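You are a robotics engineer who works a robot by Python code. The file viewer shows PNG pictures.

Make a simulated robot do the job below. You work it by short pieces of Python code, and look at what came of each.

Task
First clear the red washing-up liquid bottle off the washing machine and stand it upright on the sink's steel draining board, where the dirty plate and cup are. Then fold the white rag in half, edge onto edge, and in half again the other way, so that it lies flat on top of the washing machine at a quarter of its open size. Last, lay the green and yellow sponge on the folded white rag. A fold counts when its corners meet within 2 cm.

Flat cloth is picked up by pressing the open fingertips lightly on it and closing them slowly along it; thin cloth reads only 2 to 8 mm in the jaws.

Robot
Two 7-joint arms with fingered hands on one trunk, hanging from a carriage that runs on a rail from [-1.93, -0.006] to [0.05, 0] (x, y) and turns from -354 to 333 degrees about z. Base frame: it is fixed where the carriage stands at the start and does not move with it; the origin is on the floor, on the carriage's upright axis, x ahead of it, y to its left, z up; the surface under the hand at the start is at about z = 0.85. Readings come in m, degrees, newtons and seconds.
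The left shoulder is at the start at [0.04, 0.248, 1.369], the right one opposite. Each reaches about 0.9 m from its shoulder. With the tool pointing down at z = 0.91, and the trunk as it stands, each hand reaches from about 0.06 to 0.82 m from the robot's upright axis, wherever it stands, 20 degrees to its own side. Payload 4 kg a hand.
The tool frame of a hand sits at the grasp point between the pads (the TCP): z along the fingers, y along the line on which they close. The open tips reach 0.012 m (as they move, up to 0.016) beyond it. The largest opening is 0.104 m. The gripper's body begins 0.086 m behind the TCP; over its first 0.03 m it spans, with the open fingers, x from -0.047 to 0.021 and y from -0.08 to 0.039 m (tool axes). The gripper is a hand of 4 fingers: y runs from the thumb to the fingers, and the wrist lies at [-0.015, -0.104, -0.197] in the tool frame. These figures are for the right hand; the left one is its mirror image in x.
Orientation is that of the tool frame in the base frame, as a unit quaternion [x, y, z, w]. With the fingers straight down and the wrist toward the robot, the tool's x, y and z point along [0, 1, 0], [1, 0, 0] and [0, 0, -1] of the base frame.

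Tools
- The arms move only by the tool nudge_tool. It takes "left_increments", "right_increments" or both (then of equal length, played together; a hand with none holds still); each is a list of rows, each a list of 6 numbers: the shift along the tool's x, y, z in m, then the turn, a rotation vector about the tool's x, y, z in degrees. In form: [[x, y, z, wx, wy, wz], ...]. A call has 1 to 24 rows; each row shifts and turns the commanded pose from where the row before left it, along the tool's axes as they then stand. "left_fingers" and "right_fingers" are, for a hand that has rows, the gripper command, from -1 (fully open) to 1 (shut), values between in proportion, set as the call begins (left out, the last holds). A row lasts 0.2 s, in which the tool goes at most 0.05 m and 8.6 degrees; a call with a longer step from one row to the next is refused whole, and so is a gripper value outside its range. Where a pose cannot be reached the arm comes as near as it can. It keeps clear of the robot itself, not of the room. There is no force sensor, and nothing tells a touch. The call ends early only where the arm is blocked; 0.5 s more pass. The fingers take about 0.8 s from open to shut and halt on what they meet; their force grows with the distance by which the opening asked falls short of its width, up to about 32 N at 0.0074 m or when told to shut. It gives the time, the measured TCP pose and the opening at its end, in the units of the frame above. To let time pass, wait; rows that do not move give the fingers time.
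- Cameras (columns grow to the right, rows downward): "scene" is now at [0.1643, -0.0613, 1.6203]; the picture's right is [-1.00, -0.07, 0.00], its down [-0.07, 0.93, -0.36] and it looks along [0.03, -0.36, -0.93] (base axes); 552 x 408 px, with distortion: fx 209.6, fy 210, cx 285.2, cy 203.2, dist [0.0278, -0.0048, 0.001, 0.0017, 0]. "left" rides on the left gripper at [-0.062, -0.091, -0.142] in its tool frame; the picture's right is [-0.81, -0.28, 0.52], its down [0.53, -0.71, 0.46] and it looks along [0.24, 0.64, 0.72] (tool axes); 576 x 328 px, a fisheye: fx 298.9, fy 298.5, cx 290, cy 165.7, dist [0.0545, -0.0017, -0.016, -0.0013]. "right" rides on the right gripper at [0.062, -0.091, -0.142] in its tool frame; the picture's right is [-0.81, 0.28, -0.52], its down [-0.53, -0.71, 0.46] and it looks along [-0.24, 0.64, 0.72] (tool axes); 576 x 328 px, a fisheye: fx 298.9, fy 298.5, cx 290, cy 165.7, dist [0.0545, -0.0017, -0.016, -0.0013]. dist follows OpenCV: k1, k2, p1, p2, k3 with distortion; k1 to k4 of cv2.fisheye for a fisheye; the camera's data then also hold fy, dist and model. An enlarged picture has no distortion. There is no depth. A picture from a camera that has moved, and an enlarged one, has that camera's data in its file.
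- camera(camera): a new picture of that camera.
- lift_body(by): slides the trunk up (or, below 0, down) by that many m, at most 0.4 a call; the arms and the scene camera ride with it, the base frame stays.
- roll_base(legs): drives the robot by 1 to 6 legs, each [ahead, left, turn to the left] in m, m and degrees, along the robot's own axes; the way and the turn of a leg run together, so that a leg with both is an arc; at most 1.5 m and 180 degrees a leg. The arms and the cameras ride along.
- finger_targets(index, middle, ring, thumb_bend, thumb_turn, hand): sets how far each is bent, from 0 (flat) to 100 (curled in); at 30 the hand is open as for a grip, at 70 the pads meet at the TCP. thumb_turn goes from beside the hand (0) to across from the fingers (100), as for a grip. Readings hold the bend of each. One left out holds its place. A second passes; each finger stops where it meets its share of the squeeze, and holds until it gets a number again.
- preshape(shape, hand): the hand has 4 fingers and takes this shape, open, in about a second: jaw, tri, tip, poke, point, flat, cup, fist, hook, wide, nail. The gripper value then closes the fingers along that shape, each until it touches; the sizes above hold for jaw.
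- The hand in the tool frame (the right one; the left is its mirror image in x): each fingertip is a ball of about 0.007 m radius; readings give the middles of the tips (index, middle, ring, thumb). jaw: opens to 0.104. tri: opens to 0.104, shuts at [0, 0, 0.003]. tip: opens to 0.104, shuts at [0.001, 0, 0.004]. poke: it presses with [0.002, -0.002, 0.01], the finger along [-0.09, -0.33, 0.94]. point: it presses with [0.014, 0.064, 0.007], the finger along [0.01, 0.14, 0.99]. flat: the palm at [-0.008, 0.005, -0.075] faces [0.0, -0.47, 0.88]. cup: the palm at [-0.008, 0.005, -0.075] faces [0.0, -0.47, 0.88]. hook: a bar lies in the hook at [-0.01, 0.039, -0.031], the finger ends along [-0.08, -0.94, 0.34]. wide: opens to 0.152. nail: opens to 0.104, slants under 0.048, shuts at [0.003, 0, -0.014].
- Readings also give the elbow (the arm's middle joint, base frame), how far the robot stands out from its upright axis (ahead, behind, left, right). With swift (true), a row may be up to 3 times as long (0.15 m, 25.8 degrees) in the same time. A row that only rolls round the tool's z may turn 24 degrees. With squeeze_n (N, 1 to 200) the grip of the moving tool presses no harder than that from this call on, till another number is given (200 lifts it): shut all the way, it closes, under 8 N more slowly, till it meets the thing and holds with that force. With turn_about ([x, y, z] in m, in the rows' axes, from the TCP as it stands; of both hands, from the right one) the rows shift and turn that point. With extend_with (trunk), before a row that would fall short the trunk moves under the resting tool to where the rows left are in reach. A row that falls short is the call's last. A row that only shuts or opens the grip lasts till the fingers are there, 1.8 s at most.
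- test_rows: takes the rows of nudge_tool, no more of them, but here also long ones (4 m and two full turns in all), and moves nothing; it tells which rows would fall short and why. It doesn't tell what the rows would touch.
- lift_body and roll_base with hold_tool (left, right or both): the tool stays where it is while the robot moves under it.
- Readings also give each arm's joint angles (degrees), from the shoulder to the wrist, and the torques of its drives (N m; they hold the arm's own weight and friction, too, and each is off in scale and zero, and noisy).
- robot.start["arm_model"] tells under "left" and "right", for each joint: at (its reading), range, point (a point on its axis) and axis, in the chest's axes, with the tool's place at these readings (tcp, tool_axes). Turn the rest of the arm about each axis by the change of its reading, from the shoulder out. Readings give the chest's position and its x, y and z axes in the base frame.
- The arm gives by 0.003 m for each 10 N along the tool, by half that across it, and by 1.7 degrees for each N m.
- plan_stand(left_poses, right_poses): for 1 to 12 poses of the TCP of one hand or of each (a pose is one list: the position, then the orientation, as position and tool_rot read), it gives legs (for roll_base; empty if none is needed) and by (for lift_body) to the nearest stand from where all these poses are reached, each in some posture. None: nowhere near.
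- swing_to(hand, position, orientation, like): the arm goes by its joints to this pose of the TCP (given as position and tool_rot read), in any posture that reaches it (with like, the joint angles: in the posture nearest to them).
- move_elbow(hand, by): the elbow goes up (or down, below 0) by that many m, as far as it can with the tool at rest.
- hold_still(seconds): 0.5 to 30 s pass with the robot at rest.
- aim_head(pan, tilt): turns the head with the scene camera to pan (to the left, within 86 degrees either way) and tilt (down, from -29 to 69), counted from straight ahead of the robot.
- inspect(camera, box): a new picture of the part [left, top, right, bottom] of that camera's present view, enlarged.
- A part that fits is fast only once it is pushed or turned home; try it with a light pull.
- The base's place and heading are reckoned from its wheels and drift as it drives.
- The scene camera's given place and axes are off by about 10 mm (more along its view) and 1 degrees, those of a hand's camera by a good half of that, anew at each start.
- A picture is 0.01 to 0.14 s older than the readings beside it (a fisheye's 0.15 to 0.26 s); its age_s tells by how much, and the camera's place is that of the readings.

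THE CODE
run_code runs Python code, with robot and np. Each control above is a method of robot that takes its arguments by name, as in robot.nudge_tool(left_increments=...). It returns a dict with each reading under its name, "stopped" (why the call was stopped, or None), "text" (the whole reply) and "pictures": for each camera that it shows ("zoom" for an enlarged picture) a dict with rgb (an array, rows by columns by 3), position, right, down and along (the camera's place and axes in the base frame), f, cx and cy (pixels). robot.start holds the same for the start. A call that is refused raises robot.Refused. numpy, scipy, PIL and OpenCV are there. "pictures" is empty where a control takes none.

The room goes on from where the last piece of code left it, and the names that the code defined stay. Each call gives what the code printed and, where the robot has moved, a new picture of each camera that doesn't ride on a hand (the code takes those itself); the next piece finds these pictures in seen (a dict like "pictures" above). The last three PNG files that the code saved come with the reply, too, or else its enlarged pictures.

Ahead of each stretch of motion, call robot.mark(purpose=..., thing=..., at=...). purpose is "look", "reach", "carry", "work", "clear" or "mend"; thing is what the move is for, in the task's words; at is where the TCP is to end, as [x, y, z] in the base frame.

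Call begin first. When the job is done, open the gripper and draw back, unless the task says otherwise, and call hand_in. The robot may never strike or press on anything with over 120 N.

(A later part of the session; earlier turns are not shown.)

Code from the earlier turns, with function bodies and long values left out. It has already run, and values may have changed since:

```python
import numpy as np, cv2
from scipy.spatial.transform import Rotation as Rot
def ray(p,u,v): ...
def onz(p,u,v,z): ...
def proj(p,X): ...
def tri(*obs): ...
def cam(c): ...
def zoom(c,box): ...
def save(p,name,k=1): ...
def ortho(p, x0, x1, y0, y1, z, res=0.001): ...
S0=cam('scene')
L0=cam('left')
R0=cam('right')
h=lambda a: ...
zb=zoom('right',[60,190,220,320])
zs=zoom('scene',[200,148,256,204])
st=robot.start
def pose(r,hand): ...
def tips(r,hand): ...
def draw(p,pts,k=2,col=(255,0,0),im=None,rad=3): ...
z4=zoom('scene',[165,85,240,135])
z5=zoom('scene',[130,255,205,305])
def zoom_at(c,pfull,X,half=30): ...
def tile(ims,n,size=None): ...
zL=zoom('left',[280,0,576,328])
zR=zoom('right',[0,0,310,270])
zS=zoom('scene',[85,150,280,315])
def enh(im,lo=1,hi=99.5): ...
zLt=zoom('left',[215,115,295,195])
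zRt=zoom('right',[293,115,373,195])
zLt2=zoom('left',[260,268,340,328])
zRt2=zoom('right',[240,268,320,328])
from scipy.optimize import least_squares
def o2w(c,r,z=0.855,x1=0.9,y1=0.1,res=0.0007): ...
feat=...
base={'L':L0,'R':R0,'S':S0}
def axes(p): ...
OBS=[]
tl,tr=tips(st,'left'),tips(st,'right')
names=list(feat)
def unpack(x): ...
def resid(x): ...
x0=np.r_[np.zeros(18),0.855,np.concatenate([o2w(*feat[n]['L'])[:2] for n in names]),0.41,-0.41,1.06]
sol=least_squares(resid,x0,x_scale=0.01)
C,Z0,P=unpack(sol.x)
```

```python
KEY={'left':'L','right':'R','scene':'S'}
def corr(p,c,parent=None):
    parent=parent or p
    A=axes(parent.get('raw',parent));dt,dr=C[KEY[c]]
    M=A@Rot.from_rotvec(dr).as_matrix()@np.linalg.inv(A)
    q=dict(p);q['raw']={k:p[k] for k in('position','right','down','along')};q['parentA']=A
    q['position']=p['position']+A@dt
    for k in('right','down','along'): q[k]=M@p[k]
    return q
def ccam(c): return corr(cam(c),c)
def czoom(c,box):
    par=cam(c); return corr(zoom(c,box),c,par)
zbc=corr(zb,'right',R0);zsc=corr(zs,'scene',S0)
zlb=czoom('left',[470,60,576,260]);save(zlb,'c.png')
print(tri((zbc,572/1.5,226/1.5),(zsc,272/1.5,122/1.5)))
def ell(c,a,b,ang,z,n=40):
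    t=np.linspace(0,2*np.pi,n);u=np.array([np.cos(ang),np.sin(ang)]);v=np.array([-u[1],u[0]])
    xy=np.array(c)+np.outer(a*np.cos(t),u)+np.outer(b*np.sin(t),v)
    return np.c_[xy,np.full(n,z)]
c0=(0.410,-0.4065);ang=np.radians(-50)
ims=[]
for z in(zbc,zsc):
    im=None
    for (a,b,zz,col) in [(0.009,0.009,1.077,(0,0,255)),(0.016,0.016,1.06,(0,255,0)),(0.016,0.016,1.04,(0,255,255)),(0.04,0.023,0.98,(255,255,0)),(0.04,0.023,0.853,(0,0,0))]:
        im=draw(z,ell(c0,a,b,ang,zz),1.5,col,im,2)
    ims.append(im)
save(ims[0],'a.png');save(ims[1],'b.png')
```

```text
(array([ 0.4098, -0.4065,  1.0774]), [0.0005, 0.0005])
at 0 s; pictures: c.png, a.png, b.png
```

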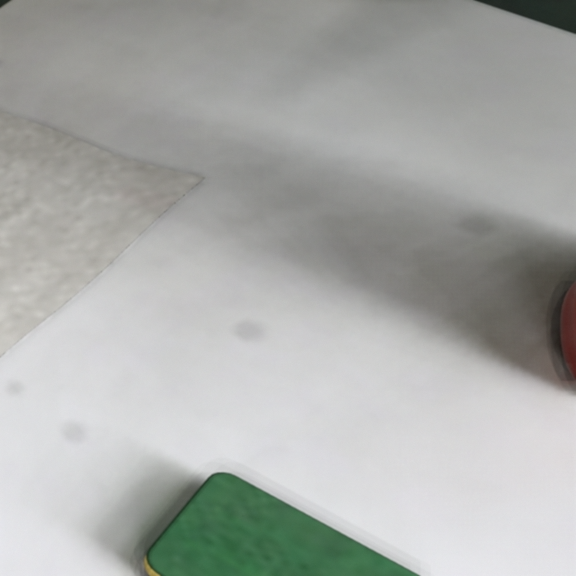

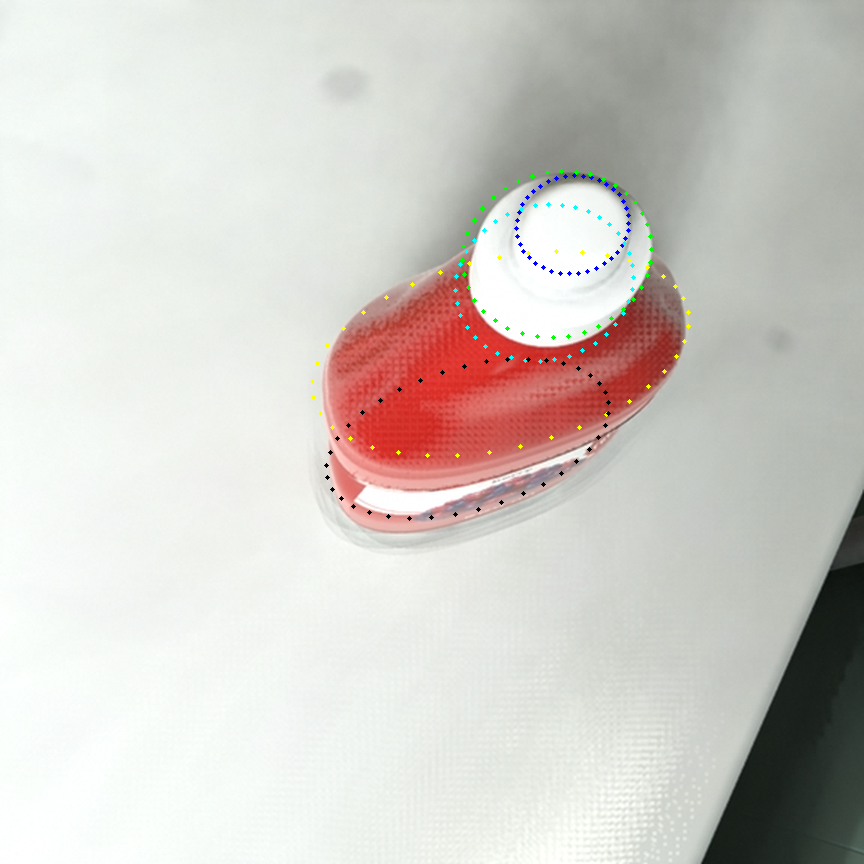

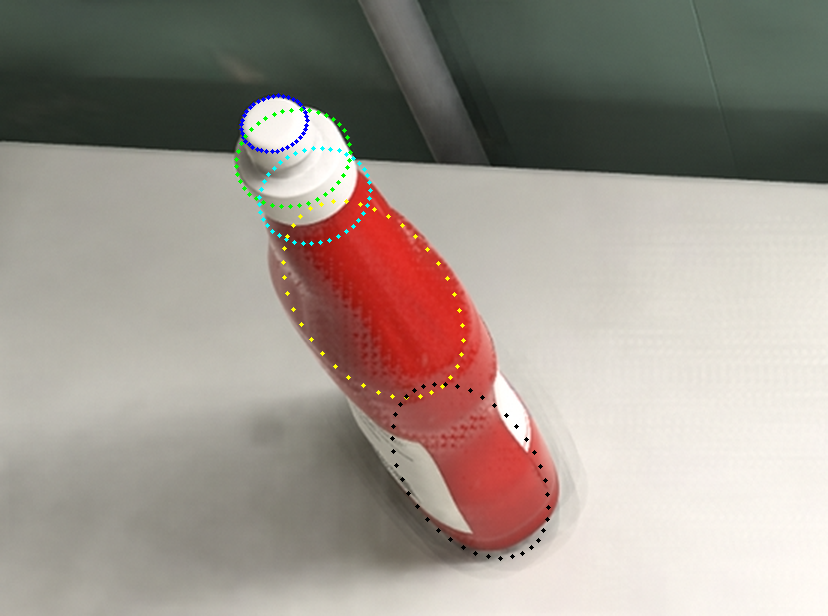

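```python
from scipy.spatial.transform import Slerp
from scipy.interpolate import CubicSpline, PchipInterpolator
AM=robot.start['arm_model']
def fk(hand,q):
    m=AM[hand];R=np.eye(3);t=np.zeros(3);pts=[]
    for a0,p,ax,qi in zip(m['at'],m['point'],m['axis'],q):
        p=np.array(p);ax=np.array(ax)/np.linalg.norm(ax)
        pts.append(R@p+t)
        Ri=Rot.from_rotvec(ax*np.radians(qi-a0)).as_matrix()
        t=R@(p-Ri@p)+t;R=R@Ri
    return R@np.array(m['tcp'])+t,Rot.from_matrix(R@np.array(m['tool_axes']).T),np.array(pts)
def ik(hand,p,R,q0,chest=(0,0,1.3687),head=0,w=0.0003):
    H=Rot.from_euler('z',head,degrees=True);pl=H.inv().apply(np.array(p)-np.array(chest));Rl=H.inv()*R
    rg=np.array(AM[hand]['range']);q0=np.clip(q0,rg[:,0]+.01,rg[:,1]-.01)
    def f(q):
        pp,RR,_=fk(hand,q);return np.r_[(pp-pl)*10,(Rl.inv()*RR).as_rotvec()*2,(q-q0)*w]
    s=least_squares(f,q0,bounds=(rg[:,0],rg[:,1]))
    pp,RR,pts=fk(hand,s.x)
    return s.x,np.linalg.norm(pp-pl),np.degrees((Rl.inv()*RR).magnitude()),H.apply(pts)+np.array(chest)
def Ryz(y,z):
    z=np.array(z,float);z/=np.linalg.norm(z);y=np.array(y,float);y-=z*(y@z);y/=np.linalg.norm(y)
    return Rot.from_matrix(np.stack([np.cross(y,z),y,z],1))
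def rows_from(poses,start):
    rows=[];p,R=start
    for p2,R2 in poses:
        rows.append([float(v) for v in np.r_[R.inv().apply(np.array(p2)-p),np.degrees((R.inv()*R2).as_rotvec())]]);p,R=np.array(p2),R2
    return rows
def path(start,wps,vmax=0.035,wmax=7.0,n=None,ease=True):
    P_=[np.array(start[0])]+[np.array(w[0],float) for w in wps];R_=[start[1]]+[w[1] for w in wps]
    d=[max(np.linalg.norm(P_[i+1]-P_[i])/vmax,np.degrees((R_[i].inv()*R_[i+1]).magnitude())/wmax,1e-3) for i in range(len(wps))]
    s=np.r_[0,np.cumsum(d)]
    ps=PchipInterpolator(s,np.array(P_));sl=Slerp(s,Rot.concatenate(R_))
    N=n or int(np.ceil(s[-1]*(1.2 if ease else 1)))
    while True:
        t=np.linspace(0,1,N+1)[1:]
        if ease and N>3:
            v=np.minimum(1,np.minimum(np.arange(N)+.7,N-np.arange(N)-.5)/2.0);t=np.cumsum(v)/v.sum()
        ss=np.clip(t*s[-1],0,s[-1]);out=[(ps(x),sl(x)) for x in ss]
        rw=np.array(rows_from(out,start))
        if n or (np.linalg.norm(rw[:,:3],axis=1).max()<0.049 and np.linalg.norm(rw[:,3:],axis=1).max()<8.5): return out
        N+=1
CMD={hd:pose(st,hd) for hd in('left','right')};LAST=st
def brief(r,hands=('left','right')):
    print('t',r['time_s'],'stopped',r['stopped'],'base',r['robot x, y, heading'],'chest',r['chest position'])
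    for hd in hands:
        p,R=pose(r,hd)
        print(hd,p,'err',(p-CMD[hd][0]),round(np.degrees((CMD[hd][1].inv()*R).magnitude()),2),'w',r[hd+'_width'],'q',r[hd+'_joint angles'],'elbow',r[hd+'_elbow'])
def go(left=None,right=None,test=False,quiet=False,**kw):
    global LAST
    a={}
    if left is not None: a['left_increments']=rows_from(left,CMD['left'])
    if right is not None: a['right_increments']=rows_from(right,CMD['right'])
    if test:
        r=robot.test_rows(**a);print(r['text']);return r
    r=robot.nudge_tool(**a,**kw);LAST=r
    for hd,ps in(('left',left),('right',right)):
        if ps is not None: CMD[hd]=(np.array(ps[-1][0]),ps[-1][1]) if not r['stopped'] else pose(r,hd)
    if not quiet or r['stopped']: brief(r,[hd for hd,ps in(('left',left),('right',right)) if ps is not None])
    return r
def sync(r):
    global LAST
    LAST=r
    for hd in('left','right'): CMD[hd]=pose(r,hd)
bc=np.array([0.409,-0.407]);av=np.array([np.cos(ang),np.sin(ang),0])
for sgn in(1,-1):
  for ph in(30,40):
    z=av*np.cos(np.radians(ph))+np.array([0,0,-np.sin(np.radians(ph))]);y=sgn*np.array([-av[1],av[0],0])
    Rg=Ryz(y,z);g=np.r_[bc,0.96]
    pre=g-0.11*z
    pa=path(CMD['right'],[(pre+np.array([0.02,-0.02,0.09]),Slerp([0,1],Rot.concatenate([CMD['right'][1],Rg]))(0.6)),(pre,Rg),(g,Rg)])
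    q=np.array(st['right_joint angles'])
    for p_,R_ in pa: q,e,er,pts=ik('right',p_,R_,q)
    print(sgn,ph,len(pa),q.round(0),round(e,4),round(er,2),pts[3],pts[5])
    if len(pa)<=24: go(right=pa,test=True)
```

```text
1 30 16 [-66. 117.  -0. 128. -34. -68.  74.] 0.014 3.96 [ 0.1853 -0.5384  1.3998] [ 0.2265 -0.366   1.0946]
right hand would fall short: row 5, 6, 7, 8, 9, 10, 11, 12 (row 5: joint 4 at its end (1 is at the shoulder); short by 0.023 m and 6.0 degrees; another posture of the arm reaches the last pose; with extend_with the robot looks for a place from which the rows are in reach)
right fingertips at the last pose, as now bent (base frame): [[0.454, -0.37, 0.954], [0.46, -0.376, 0.968], [0.464, -0.38, 0.985], [0.365, -0.447, 0.959]]
1 40 15 [-66. 131.  -4. 127. -28. -69.  91.] 0.0 0.01 [ 0.2468 -0.4933  1.4273] [ 0.2381 -0.3658  1.0983]
right hand would fall short: row 5, 6, 7, 8, 9, 10, 11 (row 5: joint 4 at its end (1 is at the shoulder); short by 0.017 m and 5.0 degrees; another posture of the arm reaches the last pose; with extend_with the robot looks for a place from which the rows are in reach)
right fingertips at the last pose, as now bent (base frame): [[0.453, -0.369, 0.954], [0.461, -0.377, 0.966], [0.466, -0.383, 0.982], [0.365, -0.447, 0.959]]
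-1 30 29 [ -8.  -0.  -7. 104. -68. -99. 159.] 0.0 0.0 [ 0.0238 -0.2437  1.0432] [ 0.3744 -0.2033  1.0456]
-1 40 29 [  -6.    0.   -5.  106.  -61. -103.  149.] 0.0 0.0 [ 0.0355 -0.2466  1.0428] [ 0.3856 -0.2168  1.0752]
at 0 s; pictures: scene
```

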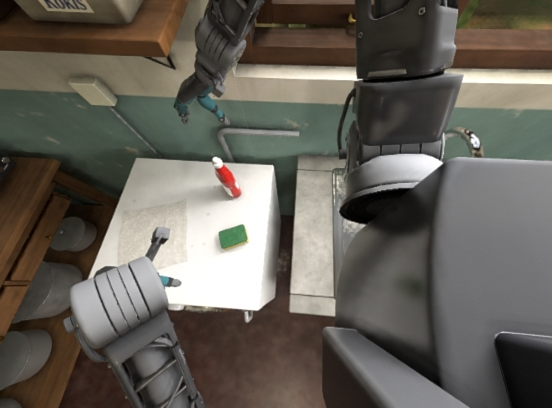

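```python
def handpts(hand='right',op=0.059):
    pts=[]
    for x in(0.008,-0.011,-0.03):
        for a,b in[((x,op,0.003),(x,max(op,0.05)+0.004,-0.04)),((x,max(op,0.05)+0.004,-0.04),(x,0.03,-0.08))]:
            pts+=[np.r_[np.array(a)+(np.array(b)-a)*t,0.01] for t in np.linspace(0,1,5)]
    pts+=[np.r_[np.array((0,-op,0.002))+(np.array((0.005,-0.025,-0.085))-(0,-op,0.002))*t,0.009+0.008*t] for t in np.linspace(0,1,8)]
    for x in(-0.032,-0.012,0.008):
        for y,z in[(0.02,-0.08),(0,-0.09),(-0.03,-0.10),(-0.06,-0.115)]: pts.append([x,y,z,0.015])
    pts+=[[0.062,-0.091,-0.142,0.025],[-0.015,-0.104,-0.197,0.055],[-0.015,-0.075,-0.155,0.04]]
    pts=np.array(pts)
    if hand=='left': pts[:,0]*=-1
    return pts
prof=[(0.853,0.041,0.024),(0.90,0.041,0.024),(0.94,0.038,0.023),(0.97,0.041,0.025),(0.99,0.037,0.023),(1.02,0.026,0.019),(1.045,0.016,0.016),(1.064,0.016,0.016),(1.077,0.01,0.01)]
pz=np.array(prof);BP=np.vstack([ell(bc,np.interp(z,pz[:,0],pz[:,1]),np.interp(z,pz[:,0],pz[:,2]),ang,z) for z in np.arange(0.853,1.078,0.004)])
from scipy.spatial import cKDTree
def clear(pa,cloud,hand='right',op=0.059):
    T=cKDTree(cloud);hp=handpts(hand,op)
    return np.array([(T.query(p+R.apply(hp[:,:3]))[0]-hp[:,3]).min() for p,R in pa])
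back=0.18
ph=35;z=av*np.cos(np.radians(ph))+np.array([0,0,-np.sin(np.radians(ph))]);Rg=Ryz([-av[1],av[0],0],z);g=np.r_[bc+0.002*av[:2],0.955]
s0=(CMD['right'][0]-[back,0,0],CMD['right'][1]);sl=Slerp([0,1],Rot.concatenate([s0[1],Rg]))
pa=path(s0,[(np.array([0.325,-0.375,1.10]),sl(0.7)),(g-0.085*z+[0,0,0.01],Rg),(g,Rg)])
print(len(pa),clear(pa,BP).round(3))
q=np.array(st['right_joint angles'])
for p_,R_ in pa: q,e,er,pts=ik('right',p_,R_,q,chest=(-back,0,1.3687));print(q.round(0),round(e,4),pts[3])
go(right=[(p+[back,0,0],R) for p,R in pa],test=True)
```

```text
15 [0.115 0.102 0.088 0.076 0.067 0.058 0.051 0.045 0.039 0.039 0.046 0.037
 0.023 0.014 0.011]
[ -7. 142. -32. 124.  61.   0.  69.] 0.0 [-0.0835 -0.4592  1.6107]
[ -3. 136. -29. 126.  54. -10.  68.] 0.0 [-0.0999 -0.4845  1.5897]
[ -3. 130. -25. 129.  46. -19.  69.] 0.0 [-0.1022 -0.5039  1.5674]
[ -6. 126. -20. 131.  39. -27.  69.] 0.0 [-0.0936 -0.5168  1.5477]
[-11. 123. -14. 132.  32. -34.  68.] 0.0 [-0.0785 -0.5249  1.5298]
[-19. 121.  -7. 132.  26. -39.  68.] 0.0 [-0.0587 -0.5279  1.5151]
[-27. 121.  -0. 132.  19. -44.  69.] 0.0 [-0.035  -0.5252  1.505 ]
[-36. 123.   5. 130.  13. -48.  70.] 0.0 [-0.0094 -0.5177  1.4977]
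[-45. 126.  10. 128.   6. -52.  72.] 0.0 [ 0.0216 -0.5061  1.4857]
[-56. 131.  14. 124.  -1. -56.  74.] 0.0 [ 0.0575 -0.4891  1.4649]
[-65. 135.  17. 118.  -7. -59.  75.] 0.0 [ 0.0871 -0.4705  1.4413]
[-66. 147.  10. 113.  -7. -59.  88.] 0.0031 [ 0.1235 -0.4207  1.4529]
[-66. 147.   7. 109. -11. -52.  93.] 0.0145 [ 0.1229 -0.4218  1.4524]
[-66. 147.   5. 105. -14. -48.  97.] 0.0235 [ 0.1224 -0.4228  1.4521]
[-66. 147.   4. 104. -15. -46.  98.] 0.0268 [ 0.1222 -0.4231  1.4519]
right hand would fall short: row 12, 13, 14, 15 (row 12: joint 1, 2 at its end (1 is at the shoulder); short by 0.003 m and 0.0 degrees; another posture of the arm reaches the last pose; with extend_with the robot looks for a place from which the rows are in reach)
right fingertips at the last pose, as now bent (base frame): [[0.634, -0.371, 0.949], [0.642, -0.378, 0.962], [0.646, -0.383, 0.978], [0.547, -0.448, 0.954]]
at 0 s; pictures: scene
```

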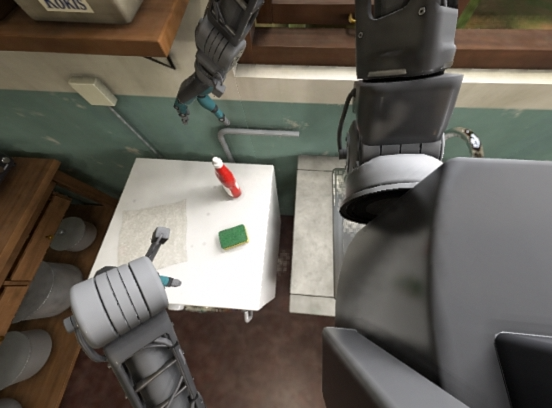

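```python
Sc=corr(S0,'scene')
def ony(p,u,v,y):
    o,d=ray(p,u,v); return o+d*(y-o[1])/d[1]
print('floor/wall',onz(Sc,h(575),h(432),0))
print('counter',[onz(Sc,h(u),h(v),0.86) for u,v in[(596,312),(690,315),(580,626),(668,632)]])
zw=czoom('scene',[150,0,400,130]);save(zw,'a.png',2)
zt=czoom('scene',[400,0,552,170]);save(zt,'b.png',2)
zk=czoom('scene',[0,0,200,150]);save(zk,'c.png',2)
for yw in(-0.59,-0.62):
    print(yw,[ony(Sc,h(u),h(v),yw) for u,v in[(600,205),(600,160),(600,137),(470,150),(350,137),(598,268)]])
```

```text
floor/wall [ 0.2043 -0.5956  0.    ]
counter [array([ 0.1586, -0.5836,  0.86  ]), array([-0.0396, -0.5882,  0.86  ]), array([0.1561, 0.0106, 0.86  ]), array([0.0165, 0.0084, 0.86  ])]
-0.59 [array([ 0.1657, -0.59  ,  1.1314]), array([ 0.1699, -0.59  ,  1.2056]), array([ 0.1718, -0.59  ,  1.2375]), array([ 0.3474, -0.59  ,  1.2121]), array([ 0.5079, -0.59  ,  1.2223]), array([ 0.1613, -0.59  ,  0.9902])]
-0.62 [array([ 0.1655, -0.62  ,  1.1037]), array([ 0.17  , -0.62  ,  1.1821]), array([ 0.1719, -0.62  ,  1.2159]), array([ 0.3576, -0.62  ,  1.189 ]), array([ 0.5272, -0.62  ,  1.1998]), array([ 0.1609, -0.62  ,  0.9544])]
at 0 s; pictures: a.png, b.png, c.png
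```

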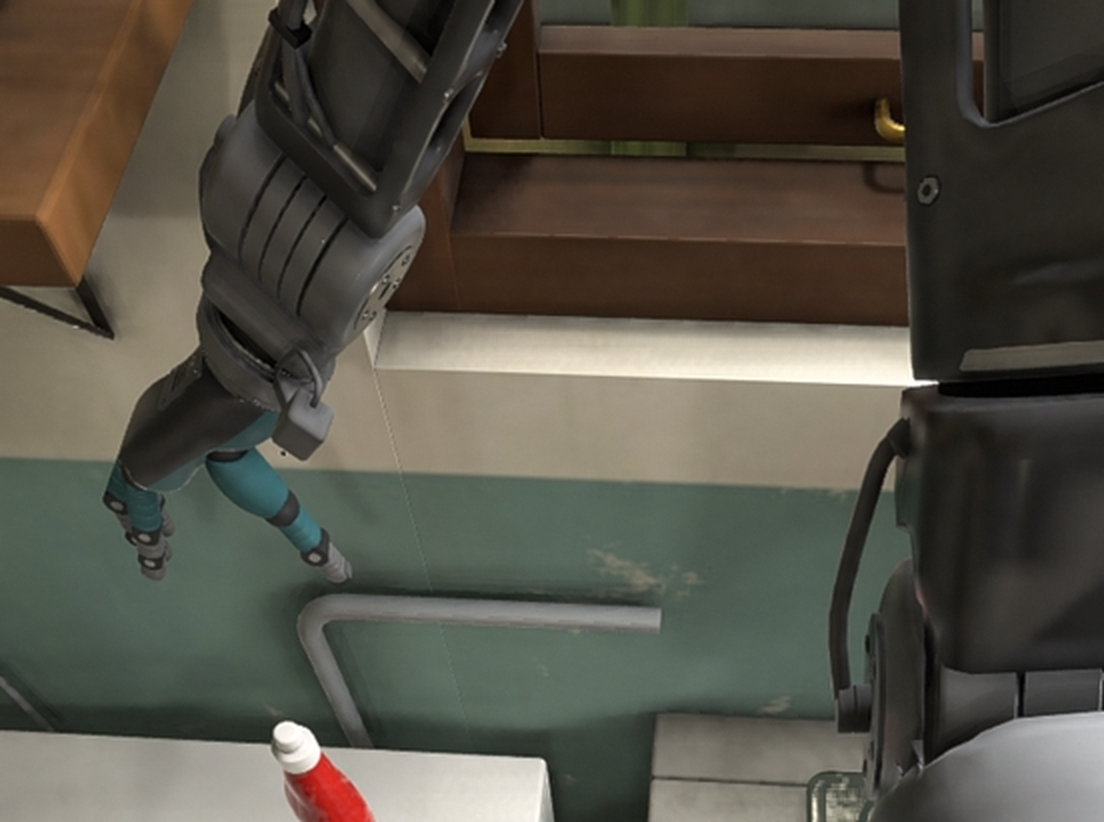

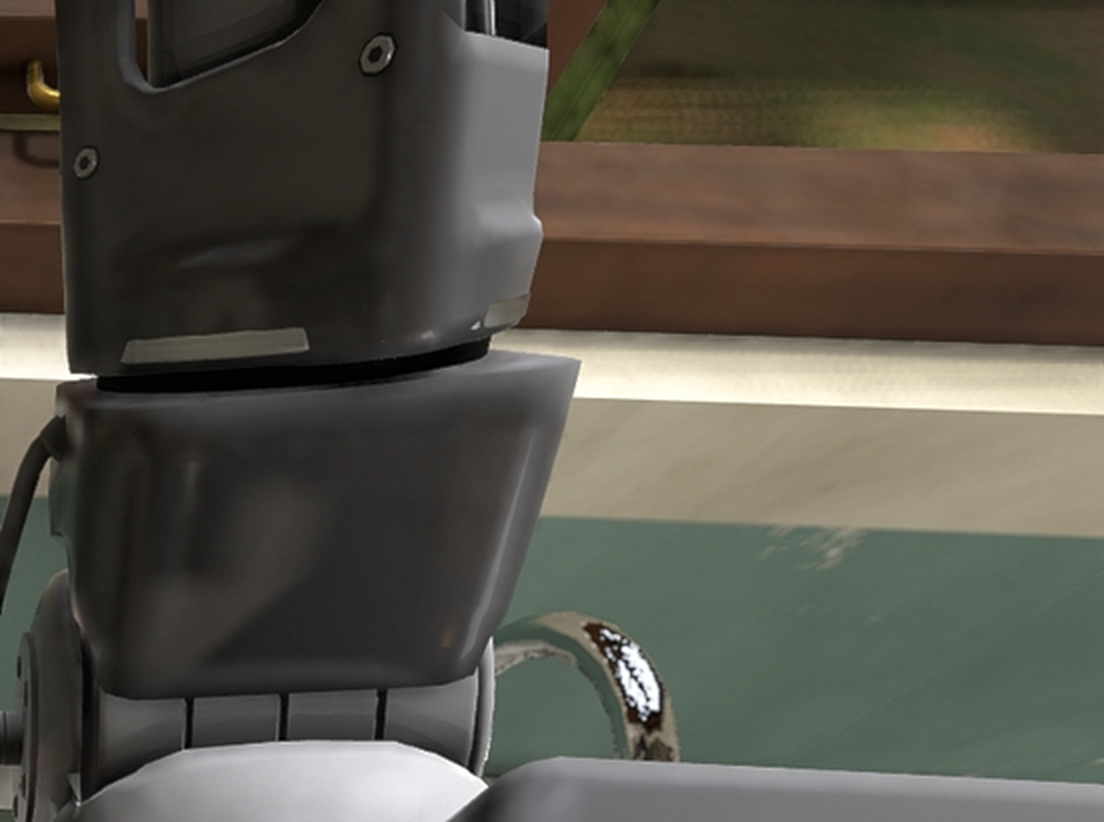

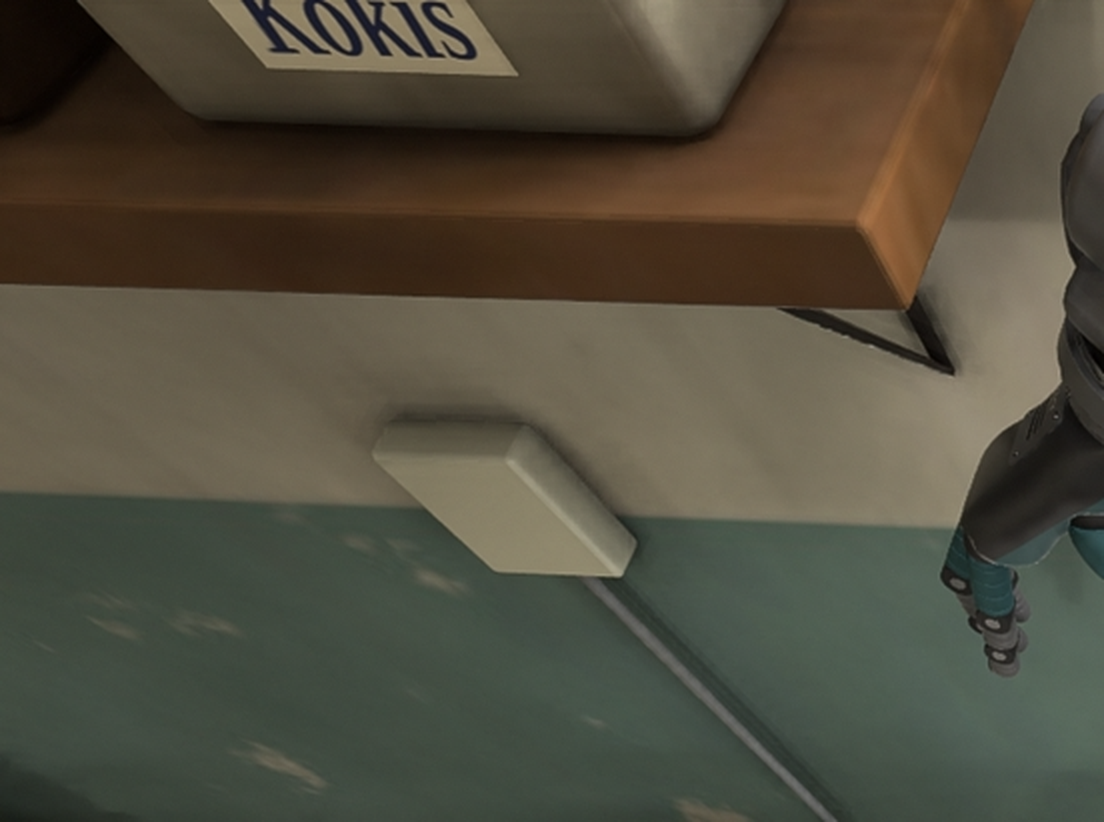

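```python
DOWN=[0,0,-1]
def Ryaw(a): return Ryz([np.cos(np.radians(a)),np.sin(np.radians(a)),0],DOWN)
Rg=Ryaw(40);g=np.r_[bc,1.02]
pa1=path(CMD['right'],[(np.r_[bc,1.115],Rg)])
pa2=path(pa1[-1],[(g,Rg)],vmax=0.025)
print(clear(pa1+pa2,BP).round(3))
q=np.array(st['right_joint angles'])
for p_,R_ in pa1+pa2: q,e,er,pts=ik('right',p_,R_,q);print(q.round(0),round(e,4),pts[3],pts[5])
go(right=pa1+pa2,test=True)
e1=np.r_[(P['fL']+P['fR']-P['nL']-P['nR'])[:2],0];e1/=np.linalg.norm(e1);e2=np.array([-e1[1],e1[0],0]);print(e1,np.degrees(np.arctan2(e1[1],e1[0])))
gl=P['fL']-0.02*e1-0.025*e2+[0,0,0.012];gr=P['fR']-0.02*e1+0.025*e2+[0,0,0.012]
r=robot.plan_stand(left_poses=[list(gl)+list(Ryaw(15).as_quat())],right_poses=[list(gr)+list(Ryaw(15).as_quat())]);print(r['text'])
# shelf corner
for y in(-0.30,-0.35,-0.40): print(ony(Sc,h(335),h(113),y),ony(Sc,h(320),h(85),y))
print(ony(Sc,h(380),h(0),-0.595))
```

```text
[0.092 0.085 0.07  0.058 0.051 0.05  0.051 0.045 0.035 0.022 0.012 0.009]
[-10. 145. -34. 122.  61.   7.  70.] 0.0 [ 0.1087 -0.4474  1.6175] [ 0.3249 -0.499   1.3433]
[-11. 145. -34. 123.  58.  10.  67.] 0.0 [ 0.1127 -0.448   1.6158] [ 0.3244 -0.498   1.3379]
[-12. 145. -33. 122.  55.  14.  65.] 0.0 [ 0.1186 -0.4487  1.6134] [ 0.3255 -0.4963  1.3315]
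[-14. 145. -33. 122.  51.  18.  62.] 0.0 [ 0.1257 -0.4493  1.6105] [ 0.3283 -0.4939  1.325 ]
[-16. 145. -31. 122.  48.  22.  59.] 0.0 [ 0.1338 -0.4496  1.6073] [ 0.3328 -0.4904  1.3186]
[-17. 144. -30. 121.  45.  24.  58.] 0.0 [ 0.1406 -0.4495  1.6046] [ 0.3371 -0.4869  1.3138]
[-18. 144. -30. 121.  44.  25.  57.] 0.0 [ 0.143  -0.4494  1.6036] [ 0.3387 -0.4856  1.3122]
[-19. 143. -29. 121.  44.  24.  56.] 0.0 [ 0.1454 -0.4572  1.5957] [ 0.3387 -0.4856  1.3018]
[-21. 138. -27. 120.  44.  21.  53.] 0.0 [ 0.1504 -0.4754  1.5749] [ 0.3387 -0.4856  1.2766]
[-25. 133. -25. 118.  44.  17.  50.] 0.0 [ 0.155  -0.4949  1.5481] [ 0.3387 -0.4856  1.2469]
[-28. 129. -23. 117.  43.  15.  49.] 0.0 [ 0.1578 -0.5079  1.5268] [ 0.3387 -0.4856  1.2246]
[-30. 128. -22. 116.  43.  15.  48.] 0.0 [ 0.1586 -0.5118  1.5195] [ 0.3387 -0.4856  1.2172]
every row is in reach
right fingertips at the last pose, as now bent (base frame): [[0.45, -0.365, 1.017], [0.461, -0.378, 1.016], [0.472, -0.391, 1.02], [0.364, -0.445, 1.018]]
[0.9646 0.2637 0.    ] 15.291152088623635
legs: None
by: None
[ 0.3223 -0.3     1.4539] [ 0.3224 -0.3     1.4685]
[ 0.3548 -0.35    1.4194] [ 0.3551 -0.35    1.437 ]
[ 0.3874 -0.4     1.3848] [ 0.3877 -0.4     1.4055]
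[ 0.404  -0.595   1.3663]
at 0 s; pictures: scene
```

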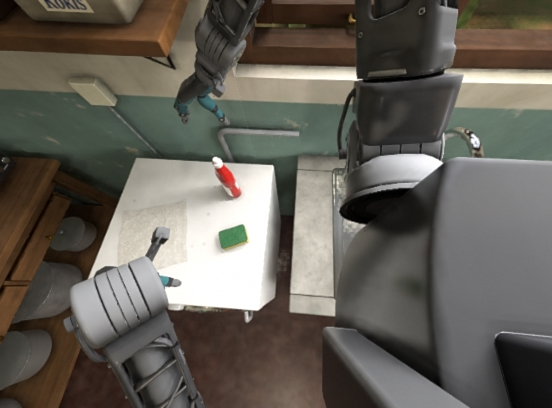

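```python
robot.mark(purpose='reach',thing='red washing-up liquid bottle',at=[float(v) for v in g])
r=robot.preshape(shape='tri',hand='right');print(r['right_fingertips'],r['right_bend'],r['right_width'])
r=go(right=pa1)
R1=ccam('right');S1=ccam('scene')
im=draw(R1,tips(r,'right'))
for (a,b,zz,col) in [(0.009,0.009,1.077,(0,0,255)),(0.015,0.015,1.063,(0,255,0)),(0.041,0.024,0.975,(255,255,0))]:
    im=draw(R1,ell(bc,a,b,ang,zz),2,col,im,1)
save(im,'a.png')
u,v=proj(R1,np.r_[bc,1.05])[0];print(u,v)
zb1=czoom('right',[int(u-60),int(v-60),int(u+60),min(328,int(v+60))]);save(draw(zb1,ell(bc,.009,.009,0,1.077),1.5),'b.png')
```

```text
[[0.0085, 0.0581, 0.0037], [-0.0088, 0.0588, 0.0037], [-0.0246, -0.0062, -0.05], [0.0003, -0.0588, 0.0024]] [31.0, 30.0, 92.0, 30.0, 97.0] 0.1019
t 2.7 stopped None base [-0.0034, -0.0027, 0.2] chest [-0.0005, -0.0001, 1.369]
right [ 0.4095 -0.4064  1.1133] err [ 0.0005  0.0006 -0.0017] 0.4 w 0.1019 q [-13.7, 138.6, -29.1, 121.3, 29.5, 21.3, 68.3] elbow [0.123, -0.4734, 1.5894]
258.1561838616457 249.36164708345413
at 3 s; pictures: scene, a.png, b.png
```

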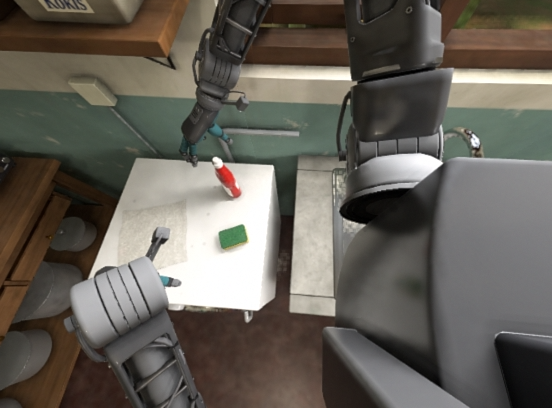

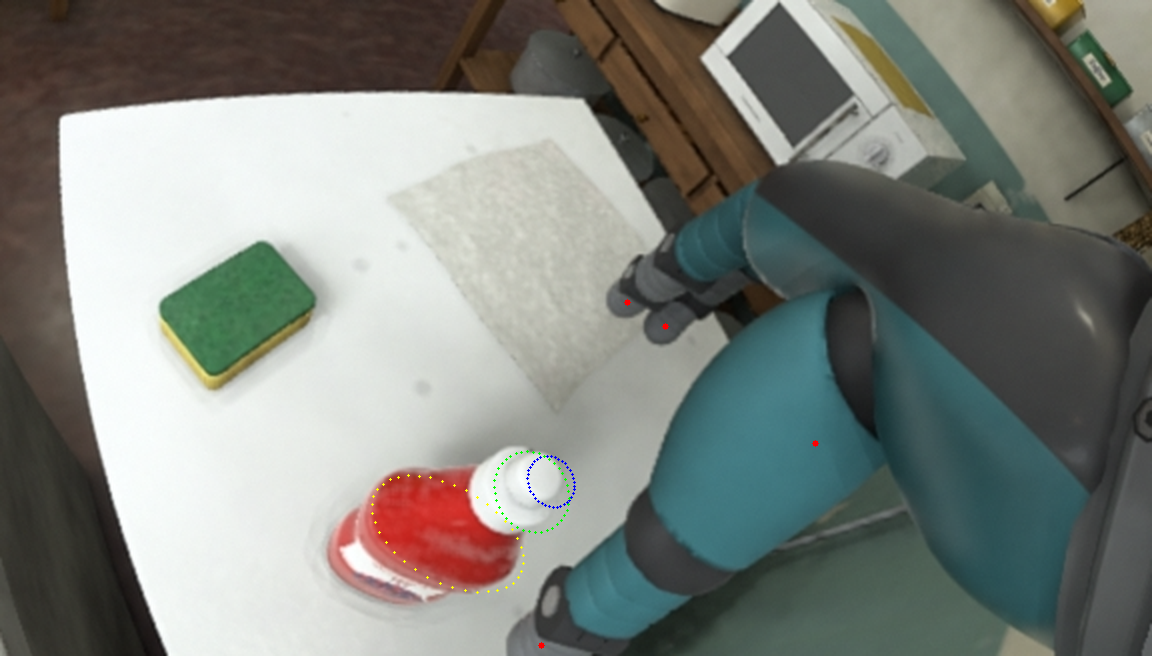

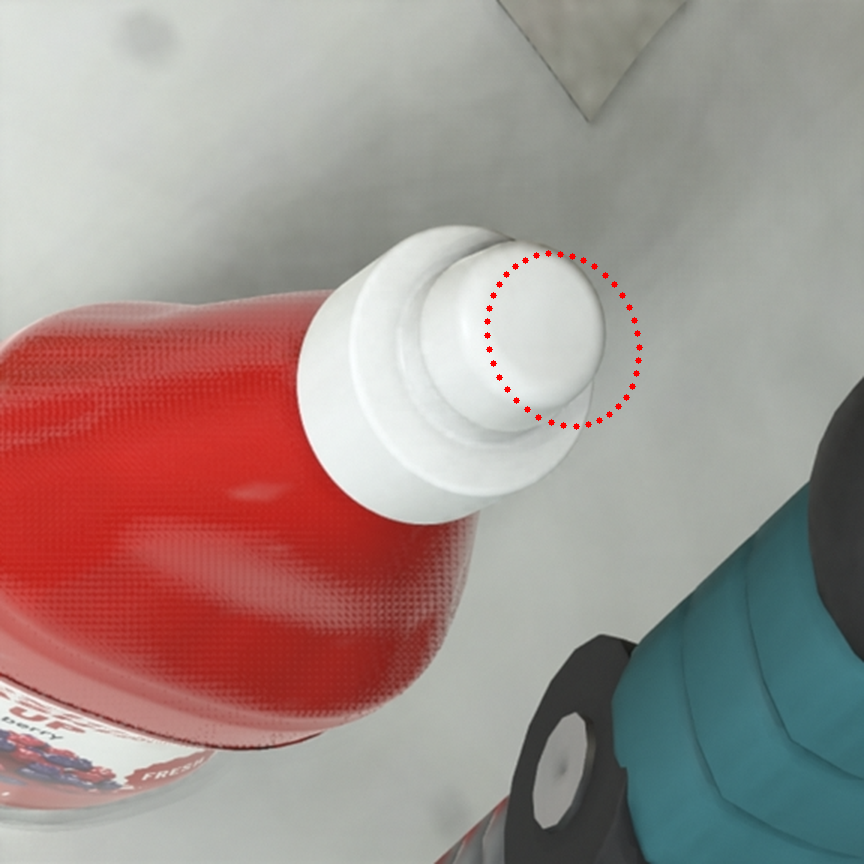

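```python
zR1=czoom('right',[20,30,370,260])
save(enh(ortho(zR1,0.2,0.9,-0.6,0.1,0.853,0.0007)),'a.png')
def rawray(p,u,v):
    q=dict(p);q.update(p['raw']);return q['position'],p['parentA'],ray(q,u,v)[1]
def addobs(k,p,u,v,t,sg):
    o,A,d=rawray(p,u,v);OBS.append((k,o,A,d,t,sg))
addobs('R',zb1,534/1.5,328/1.5,'top',0.0007);addobs('R',zb1,590/1.5,123/1.5,'nR',0.001);addobs('R',zb1,147/1.5,36/1.5,'s5',0.0007)
print(tri((zbc,572/1.5,226/1.5),(zsc,272/1.5,122/1.5),(zb1,534/1.5,328/1.5)))
```

```text
(array([ 0.409 , -0.4059,  1.0765]), [0.0008, 0.0017, 0.0024])
at 3 s; pictures: a.png
```

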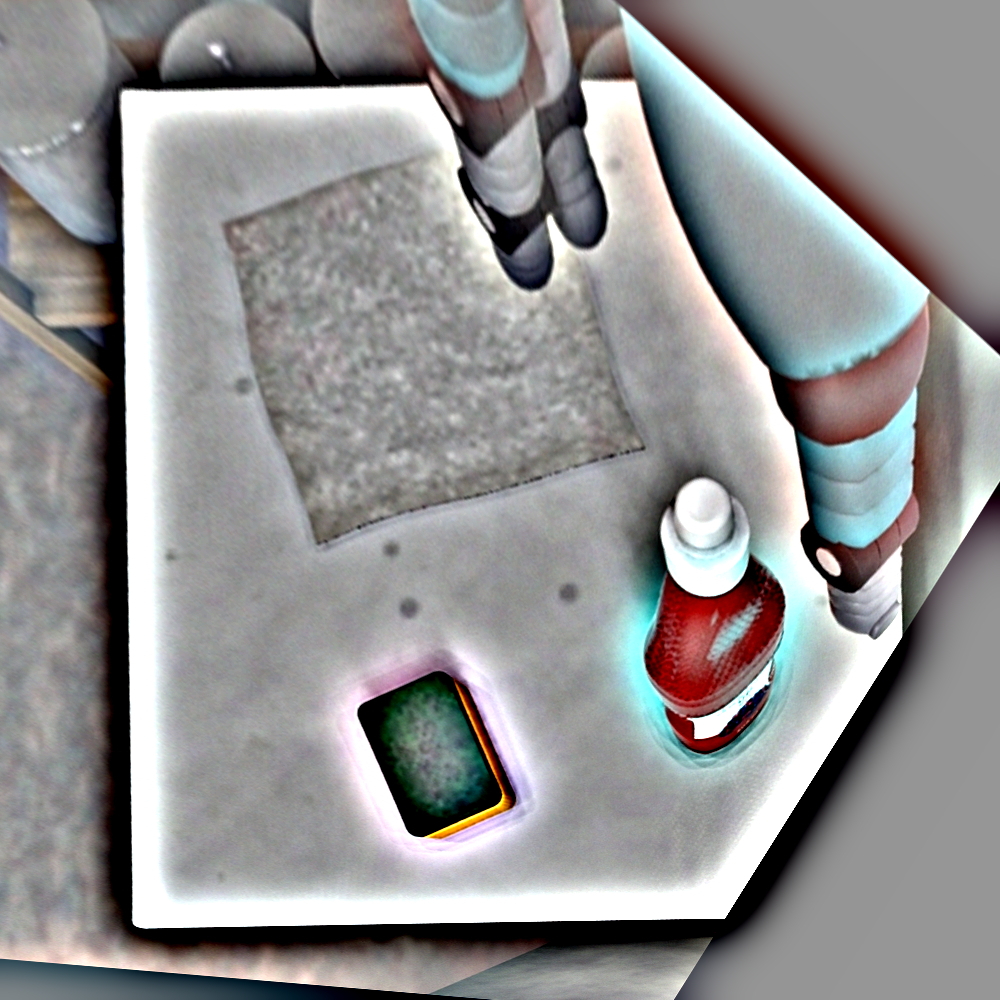

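```python
def addortho(k,p,d,z=0.853,x1=0.9,y1=0.1,res=0.0007):
    for n,cr in d.items():
        u,v=proj(p,o2w(*cr,z=z,x1=x1,y1=y1,res=res))[0]
        addobs(k,p,u,v,n,0.0007 if n[0] in 'st' else 0.0015)
addortho('R',zR1,{'s2':(243,386),'s3':(391,549),'s4':(409,607),'s5':(568,593),'t':(171,555),'s1':(615,162),'fL':(223,223),'nL':(316,547),'nR':(645,449),'m1':(121,89),'m3':(133,928)})
OBS.append(('S',S0['position'],axes(S0),(lambda w:w/np.linalg.norm(w))(o2w(115,933)-S0['position']),'m3',0.002))
def bundle(zprior=(0.85,0.01)):
    global C,Z0,P
    nm=sorted({o[4] for o in OBS if isinstance(o[4],str)});free=[n for n in nm if n=='top' or n.startswith('_')];pl=[n for n in nm if n not in free]
    vk=lambda o:(o[0],)+tuple(np.round(o[1],4))
    views=sorted({vk(o) for o in OBS});vi=np.array([views.index(vk(o)) for o in OBS]);ki=np.array(['LRS'.index(o[0]) for o in OBS])
    O=np.array([o[1] for o in OBS]);A=np.array([o[2] for o in OBS]);Dc=np.array([np.linalg.solve(o[2],o[3]) for o in OBS]);SG=np.array([o[5] for o in OBS])
    own=np.array([(not isinstance(o[4],str)) and o[0]!='S' and np.linalg.norm(o[4]-o[1])<0.24 for o in OBS])
    nv=len(views)
    def un(x):
        c=x[:18].reshape(3,6);z0=x[18];v=x[19:19+6*nv].reshape(nv,6);i=19+6*nv;PP={}
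        for n in pl: PP[n]=np.array([x[i],x[i+1],z0+(0.002 if n in('fL','fR','nR','nL') else 0)]);i+=2
        for n in free: PP[n]=x[i:i+3];i+=3
        return c,z0,v,PP
    def res(x):
        c,z0,v,PP=un(x);X=np.array([PP[o[4]] if isinstance(o[4],str) else o[4] for o in OBS])
        e=c[ki]+v[vi]*(~own)[:,None]
        oo=O+np.einsum('nij,nj->ni',A,e[:,:3]);dd=np.einsum('nij,nj->ni',A,Rot.from_rotvec(e[:,3:]).apply(Dc));dd/=np.linalg.norm(dd,axis=1)[:,None]
        s=np.array([.6,.6,1])[:,None]*np.r_[0.007,0.007,0.012,[np.radians(.7)]*3]
        return np.r_[(np.cross(dd,X-oo)/SG[:,None]).ravel(),(c/s).ravel(),(v/np.r_[[0.0007]*3,[np.radians(.2)]*3]).ravel(),(z0-zprior[0])/zprior[1]]
    def init(n):
        if n in P: return P[n]
        o=[o for o in OBS if isinstance(o[4],str) and o[4]==n][0];return o[1]+o[3]*(0.85-o[1][2])/o[3][2]
    x0=np.r_[np.zeros(18),0.85,np.zeros(6*nv),np.concatenate([init(n)[:2] for n in pl]),np.concatenate([init(n) for n in free])]
    s=least_squares(res,x0,x_scale=0.01);c,Z0,v,P=un(s.x);C={k:(c[i,:3],c[i,3:]) for i,k in enumerate('LRS')}
    print('cost',s.cost,'Z0',Z0,'+-',np.sqrt(np.linalg.inv(s.jac.T@s.jac)[18,18]))
    for k in C: print(k,C[k][0],np.degrees(C[k][1]))
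    for w,e in zip(views,v): print(w[0],np.array(w[1:]),e[:3],np.degrees(e[3:]))
bundle()
for n in P: print(n,P[n])
```

```text
cost 25.07792986150559 Z0 0.8554175771666636 +- 0.0032475933535727496
L [0.0015 0.0016 0.0046] [-0.3171 -0.1246 -0.0371]
R [-0.0049 -0.0022  0.0057] [-0.1332 -0.4696  0.2481]
S [-0.0041 -0.0021  0.0044] [ 0.3593 -0.3927  0.1006]
L [ 0.3667 -0.12    1.2963] [-0.0001  0.0002  0.    ] [-0.1137 -0.0741 -0.0154]
R [ 0.2976 -0.4189  1.2558] [0.001  0.0001 0.0003] [-0.2008  0.4215  0.4149]
R [ 0.3375 -0.424   1.29  ] [-0.0003  0.0001 -0.0004] [ 0.0752 -0.2724 -0.3343]
S [ 0.1643 -0.0613  1.6203] [-0. -0.  0.] [ 0.0293 -0.0321  0.0082]
fL [ 0.7495 -0.0635  0.8574]
fR [ 0.8139 -0.2939  0.8574]
m1 [0.8465 0.0083 0.8554]
m2 [ 0.8451 -0.5306  0.8554]
m3 [0.258  0.0097 0.8554]
nL [ 0.5228 -0.1263  0.8574]
nR [ 0.5876 -0.3561  0.8574]
s1 [ 0.7872 -0.3366  0.8554]
s2 [ 0.6376 -0.0739  0.8554]
s3 [ 0.5212 -0.1766  0.8554]
s4 [ 0.4798 -0.1884  0.8554]
s5 [ 0.4881 -0.3004  0.8554]
s6 [ 0.4857 -0.4156  0.8554]
t [ 0.5195 -0.0217  0.8554]
top [ 0.4091 -0.4062  1.0765]
at 3 s; pictures: none, as the robot has not moved
```

```python
g=np.array([0.4108,-0.4083,1.020])
r=go(right=path(CMD['right'],[(g,Rg)],vmax=0.025),right_fingers=-0.55);print(r['right_fingertips'],r['right_bend'])
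TIPS=[(r['right_width'],r['right_fingertips'],r['right_bend'])]
r=go(right=[CMD['right']],right_fingers=1,squeeze_n=26);print(r['right_fingertips'],r['right_bend'],r['right_joint torques'])
R2=ccam('right');save(draw(R2,tips(r,'right')),'a.png')
zs2=czoom('scene',[170,120,270,210]);save(zs2,'b.png',1.5)
```

```text
t 4.1 stopped None base [-0.0034, -0.0027, 0.2] chest [-0.0006, -0.0001, 1.369]
right [ 0.4114 -0.4085  1.0196] err [ 0.0006 -0.0002 -0.0004] 0.26 w 0.0798 q [-27.7, 123.6, -20.9, 115.5, 26.4, 12.4, 61.9] elbow [0.145, -0.5224, 1.5103]
[[0.0087, 0.047, 0.0039], [-0.0086, 0.048, 0.004], [-0.0251, -0.0067, -0.0557], [-0.0007, -0.0484, 0.0032]] [39.0, 39.0, 95.0, 39.0, 99.0]
t 6.4 stopped None base [-0.0034, -0.0027, 0.2] chest [-0.0005, 0.0, 1.369]
right [ 0.4116 -0.4081  1.0201] err [0.0008 0.0002 0.0001] 0.25 w 0.0302 q [-27.6, 123.6, -20.9, 115.5, 26.4, 12.4, 61.8] elbow [0.1438, -0.5256, 1.5079]
[[0.0083, 0.0197, 0.0045], [-0.0088, 0.0205, 0.0042], [-0.0255, -0.0075, -0.0582], [-0.0005, -0.0224, 0.002]] [61.0, 60.0, 97.0, 57.0, 100.0] [8.22, 10.23, 5.13, -2.29, 0.06, 0.26, -0.13]
at 6 s; pictures: scene, a.png, b.png
```

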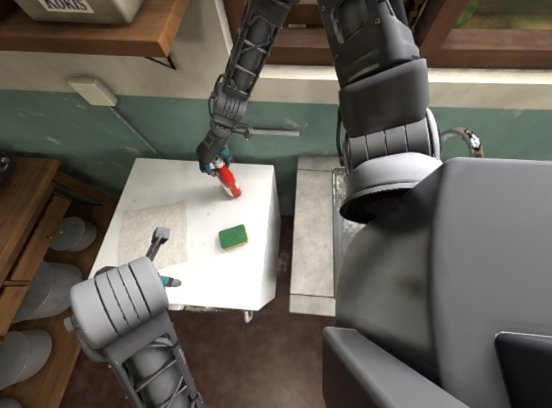

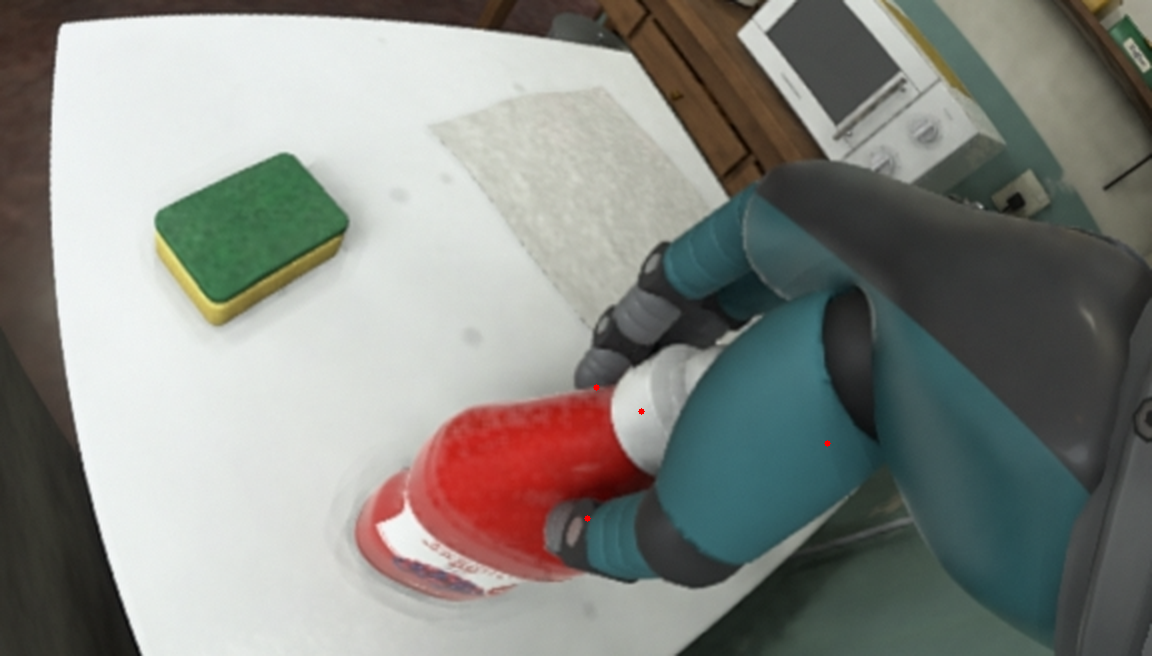

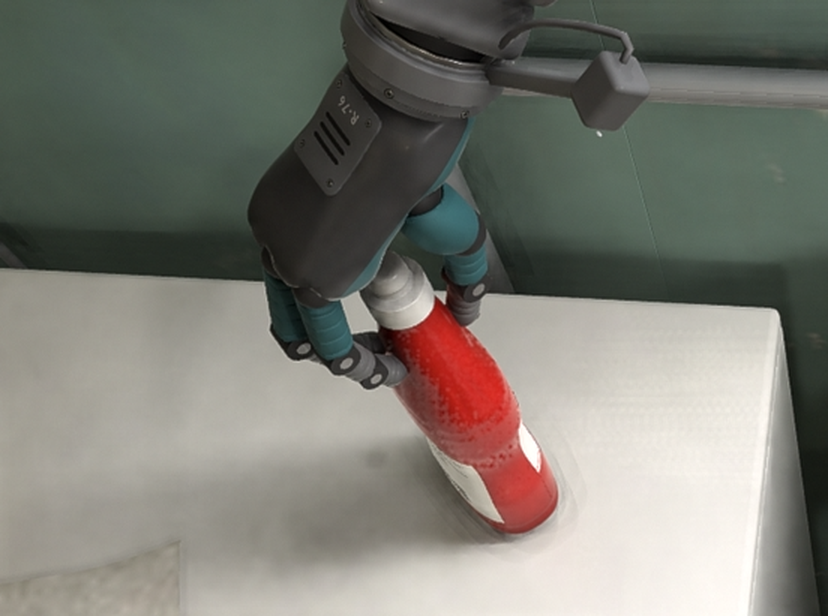

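```python
zR2=czoom('right',[10,0,370,240]);save(enh(ortho(zR2,0.2,0.9,-0.6,0.1,0.853,0.0007)),'a.png')
GB=CMD['right'];TQ0=r['right_joint torques']
up=np.array([0.385,-0.33,1.15])
pa=path(CMD['right'],[(GB[0]+[0,0,0.04],Rg),(up,Rg)],vmax=0.025)
t=go(right=pa,test=True)
if 'every row' in t['text']:
    robot.mark(purpose='carry',thing='red washing-up liquid bottle',at=[float(v) for v in up])
    r=go(right=pa);print(r['right_fingertips'],r['right_joint torques'],r['stands out'])
    R3=ccam('right');save(R3,'b.png',2)
    zs3=czoom('scene',[150,90,290,220]);save(zs3,'c.png',1.5)
```

```text
every row is in reach
right fingertips at the last pose, as now bent (base frame): [[0.395, -0.312, 1.146], [0.407, -0.324, 1.146], [0.396, -0.355, 1.208], [0.367, -0.346, 1.148]]
t 8.4 stopped None base [-0.0034, -0.0027, 0.2] chest [-0.0008, -0.0003, 1.3705]
right [ 0.3844 -0.3303  1.1499] err [-0.0006 -0.0003 -0.0001] 0.24 w 0.0245 q [-5.4, 143.4, -24.7, 134.8, 25.3, 13.3, 80.1] elbow [0.0918, -0.4525, 1.6173]
[[0.0093, 0.0193, 0.0037], [-0.0084, 0.0192, 0.0033], [-0.026, -0.0045, -0.0663], [0.0002, -0.0224, 0.0026]] [8.59, 8.71, 5.2, -4.7, 0.34, 0.23, -0.1] [0.532, 0.094, 0.318, 0.527]
at 8 s; pictures: scene, a.png, b.png, c.png
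```

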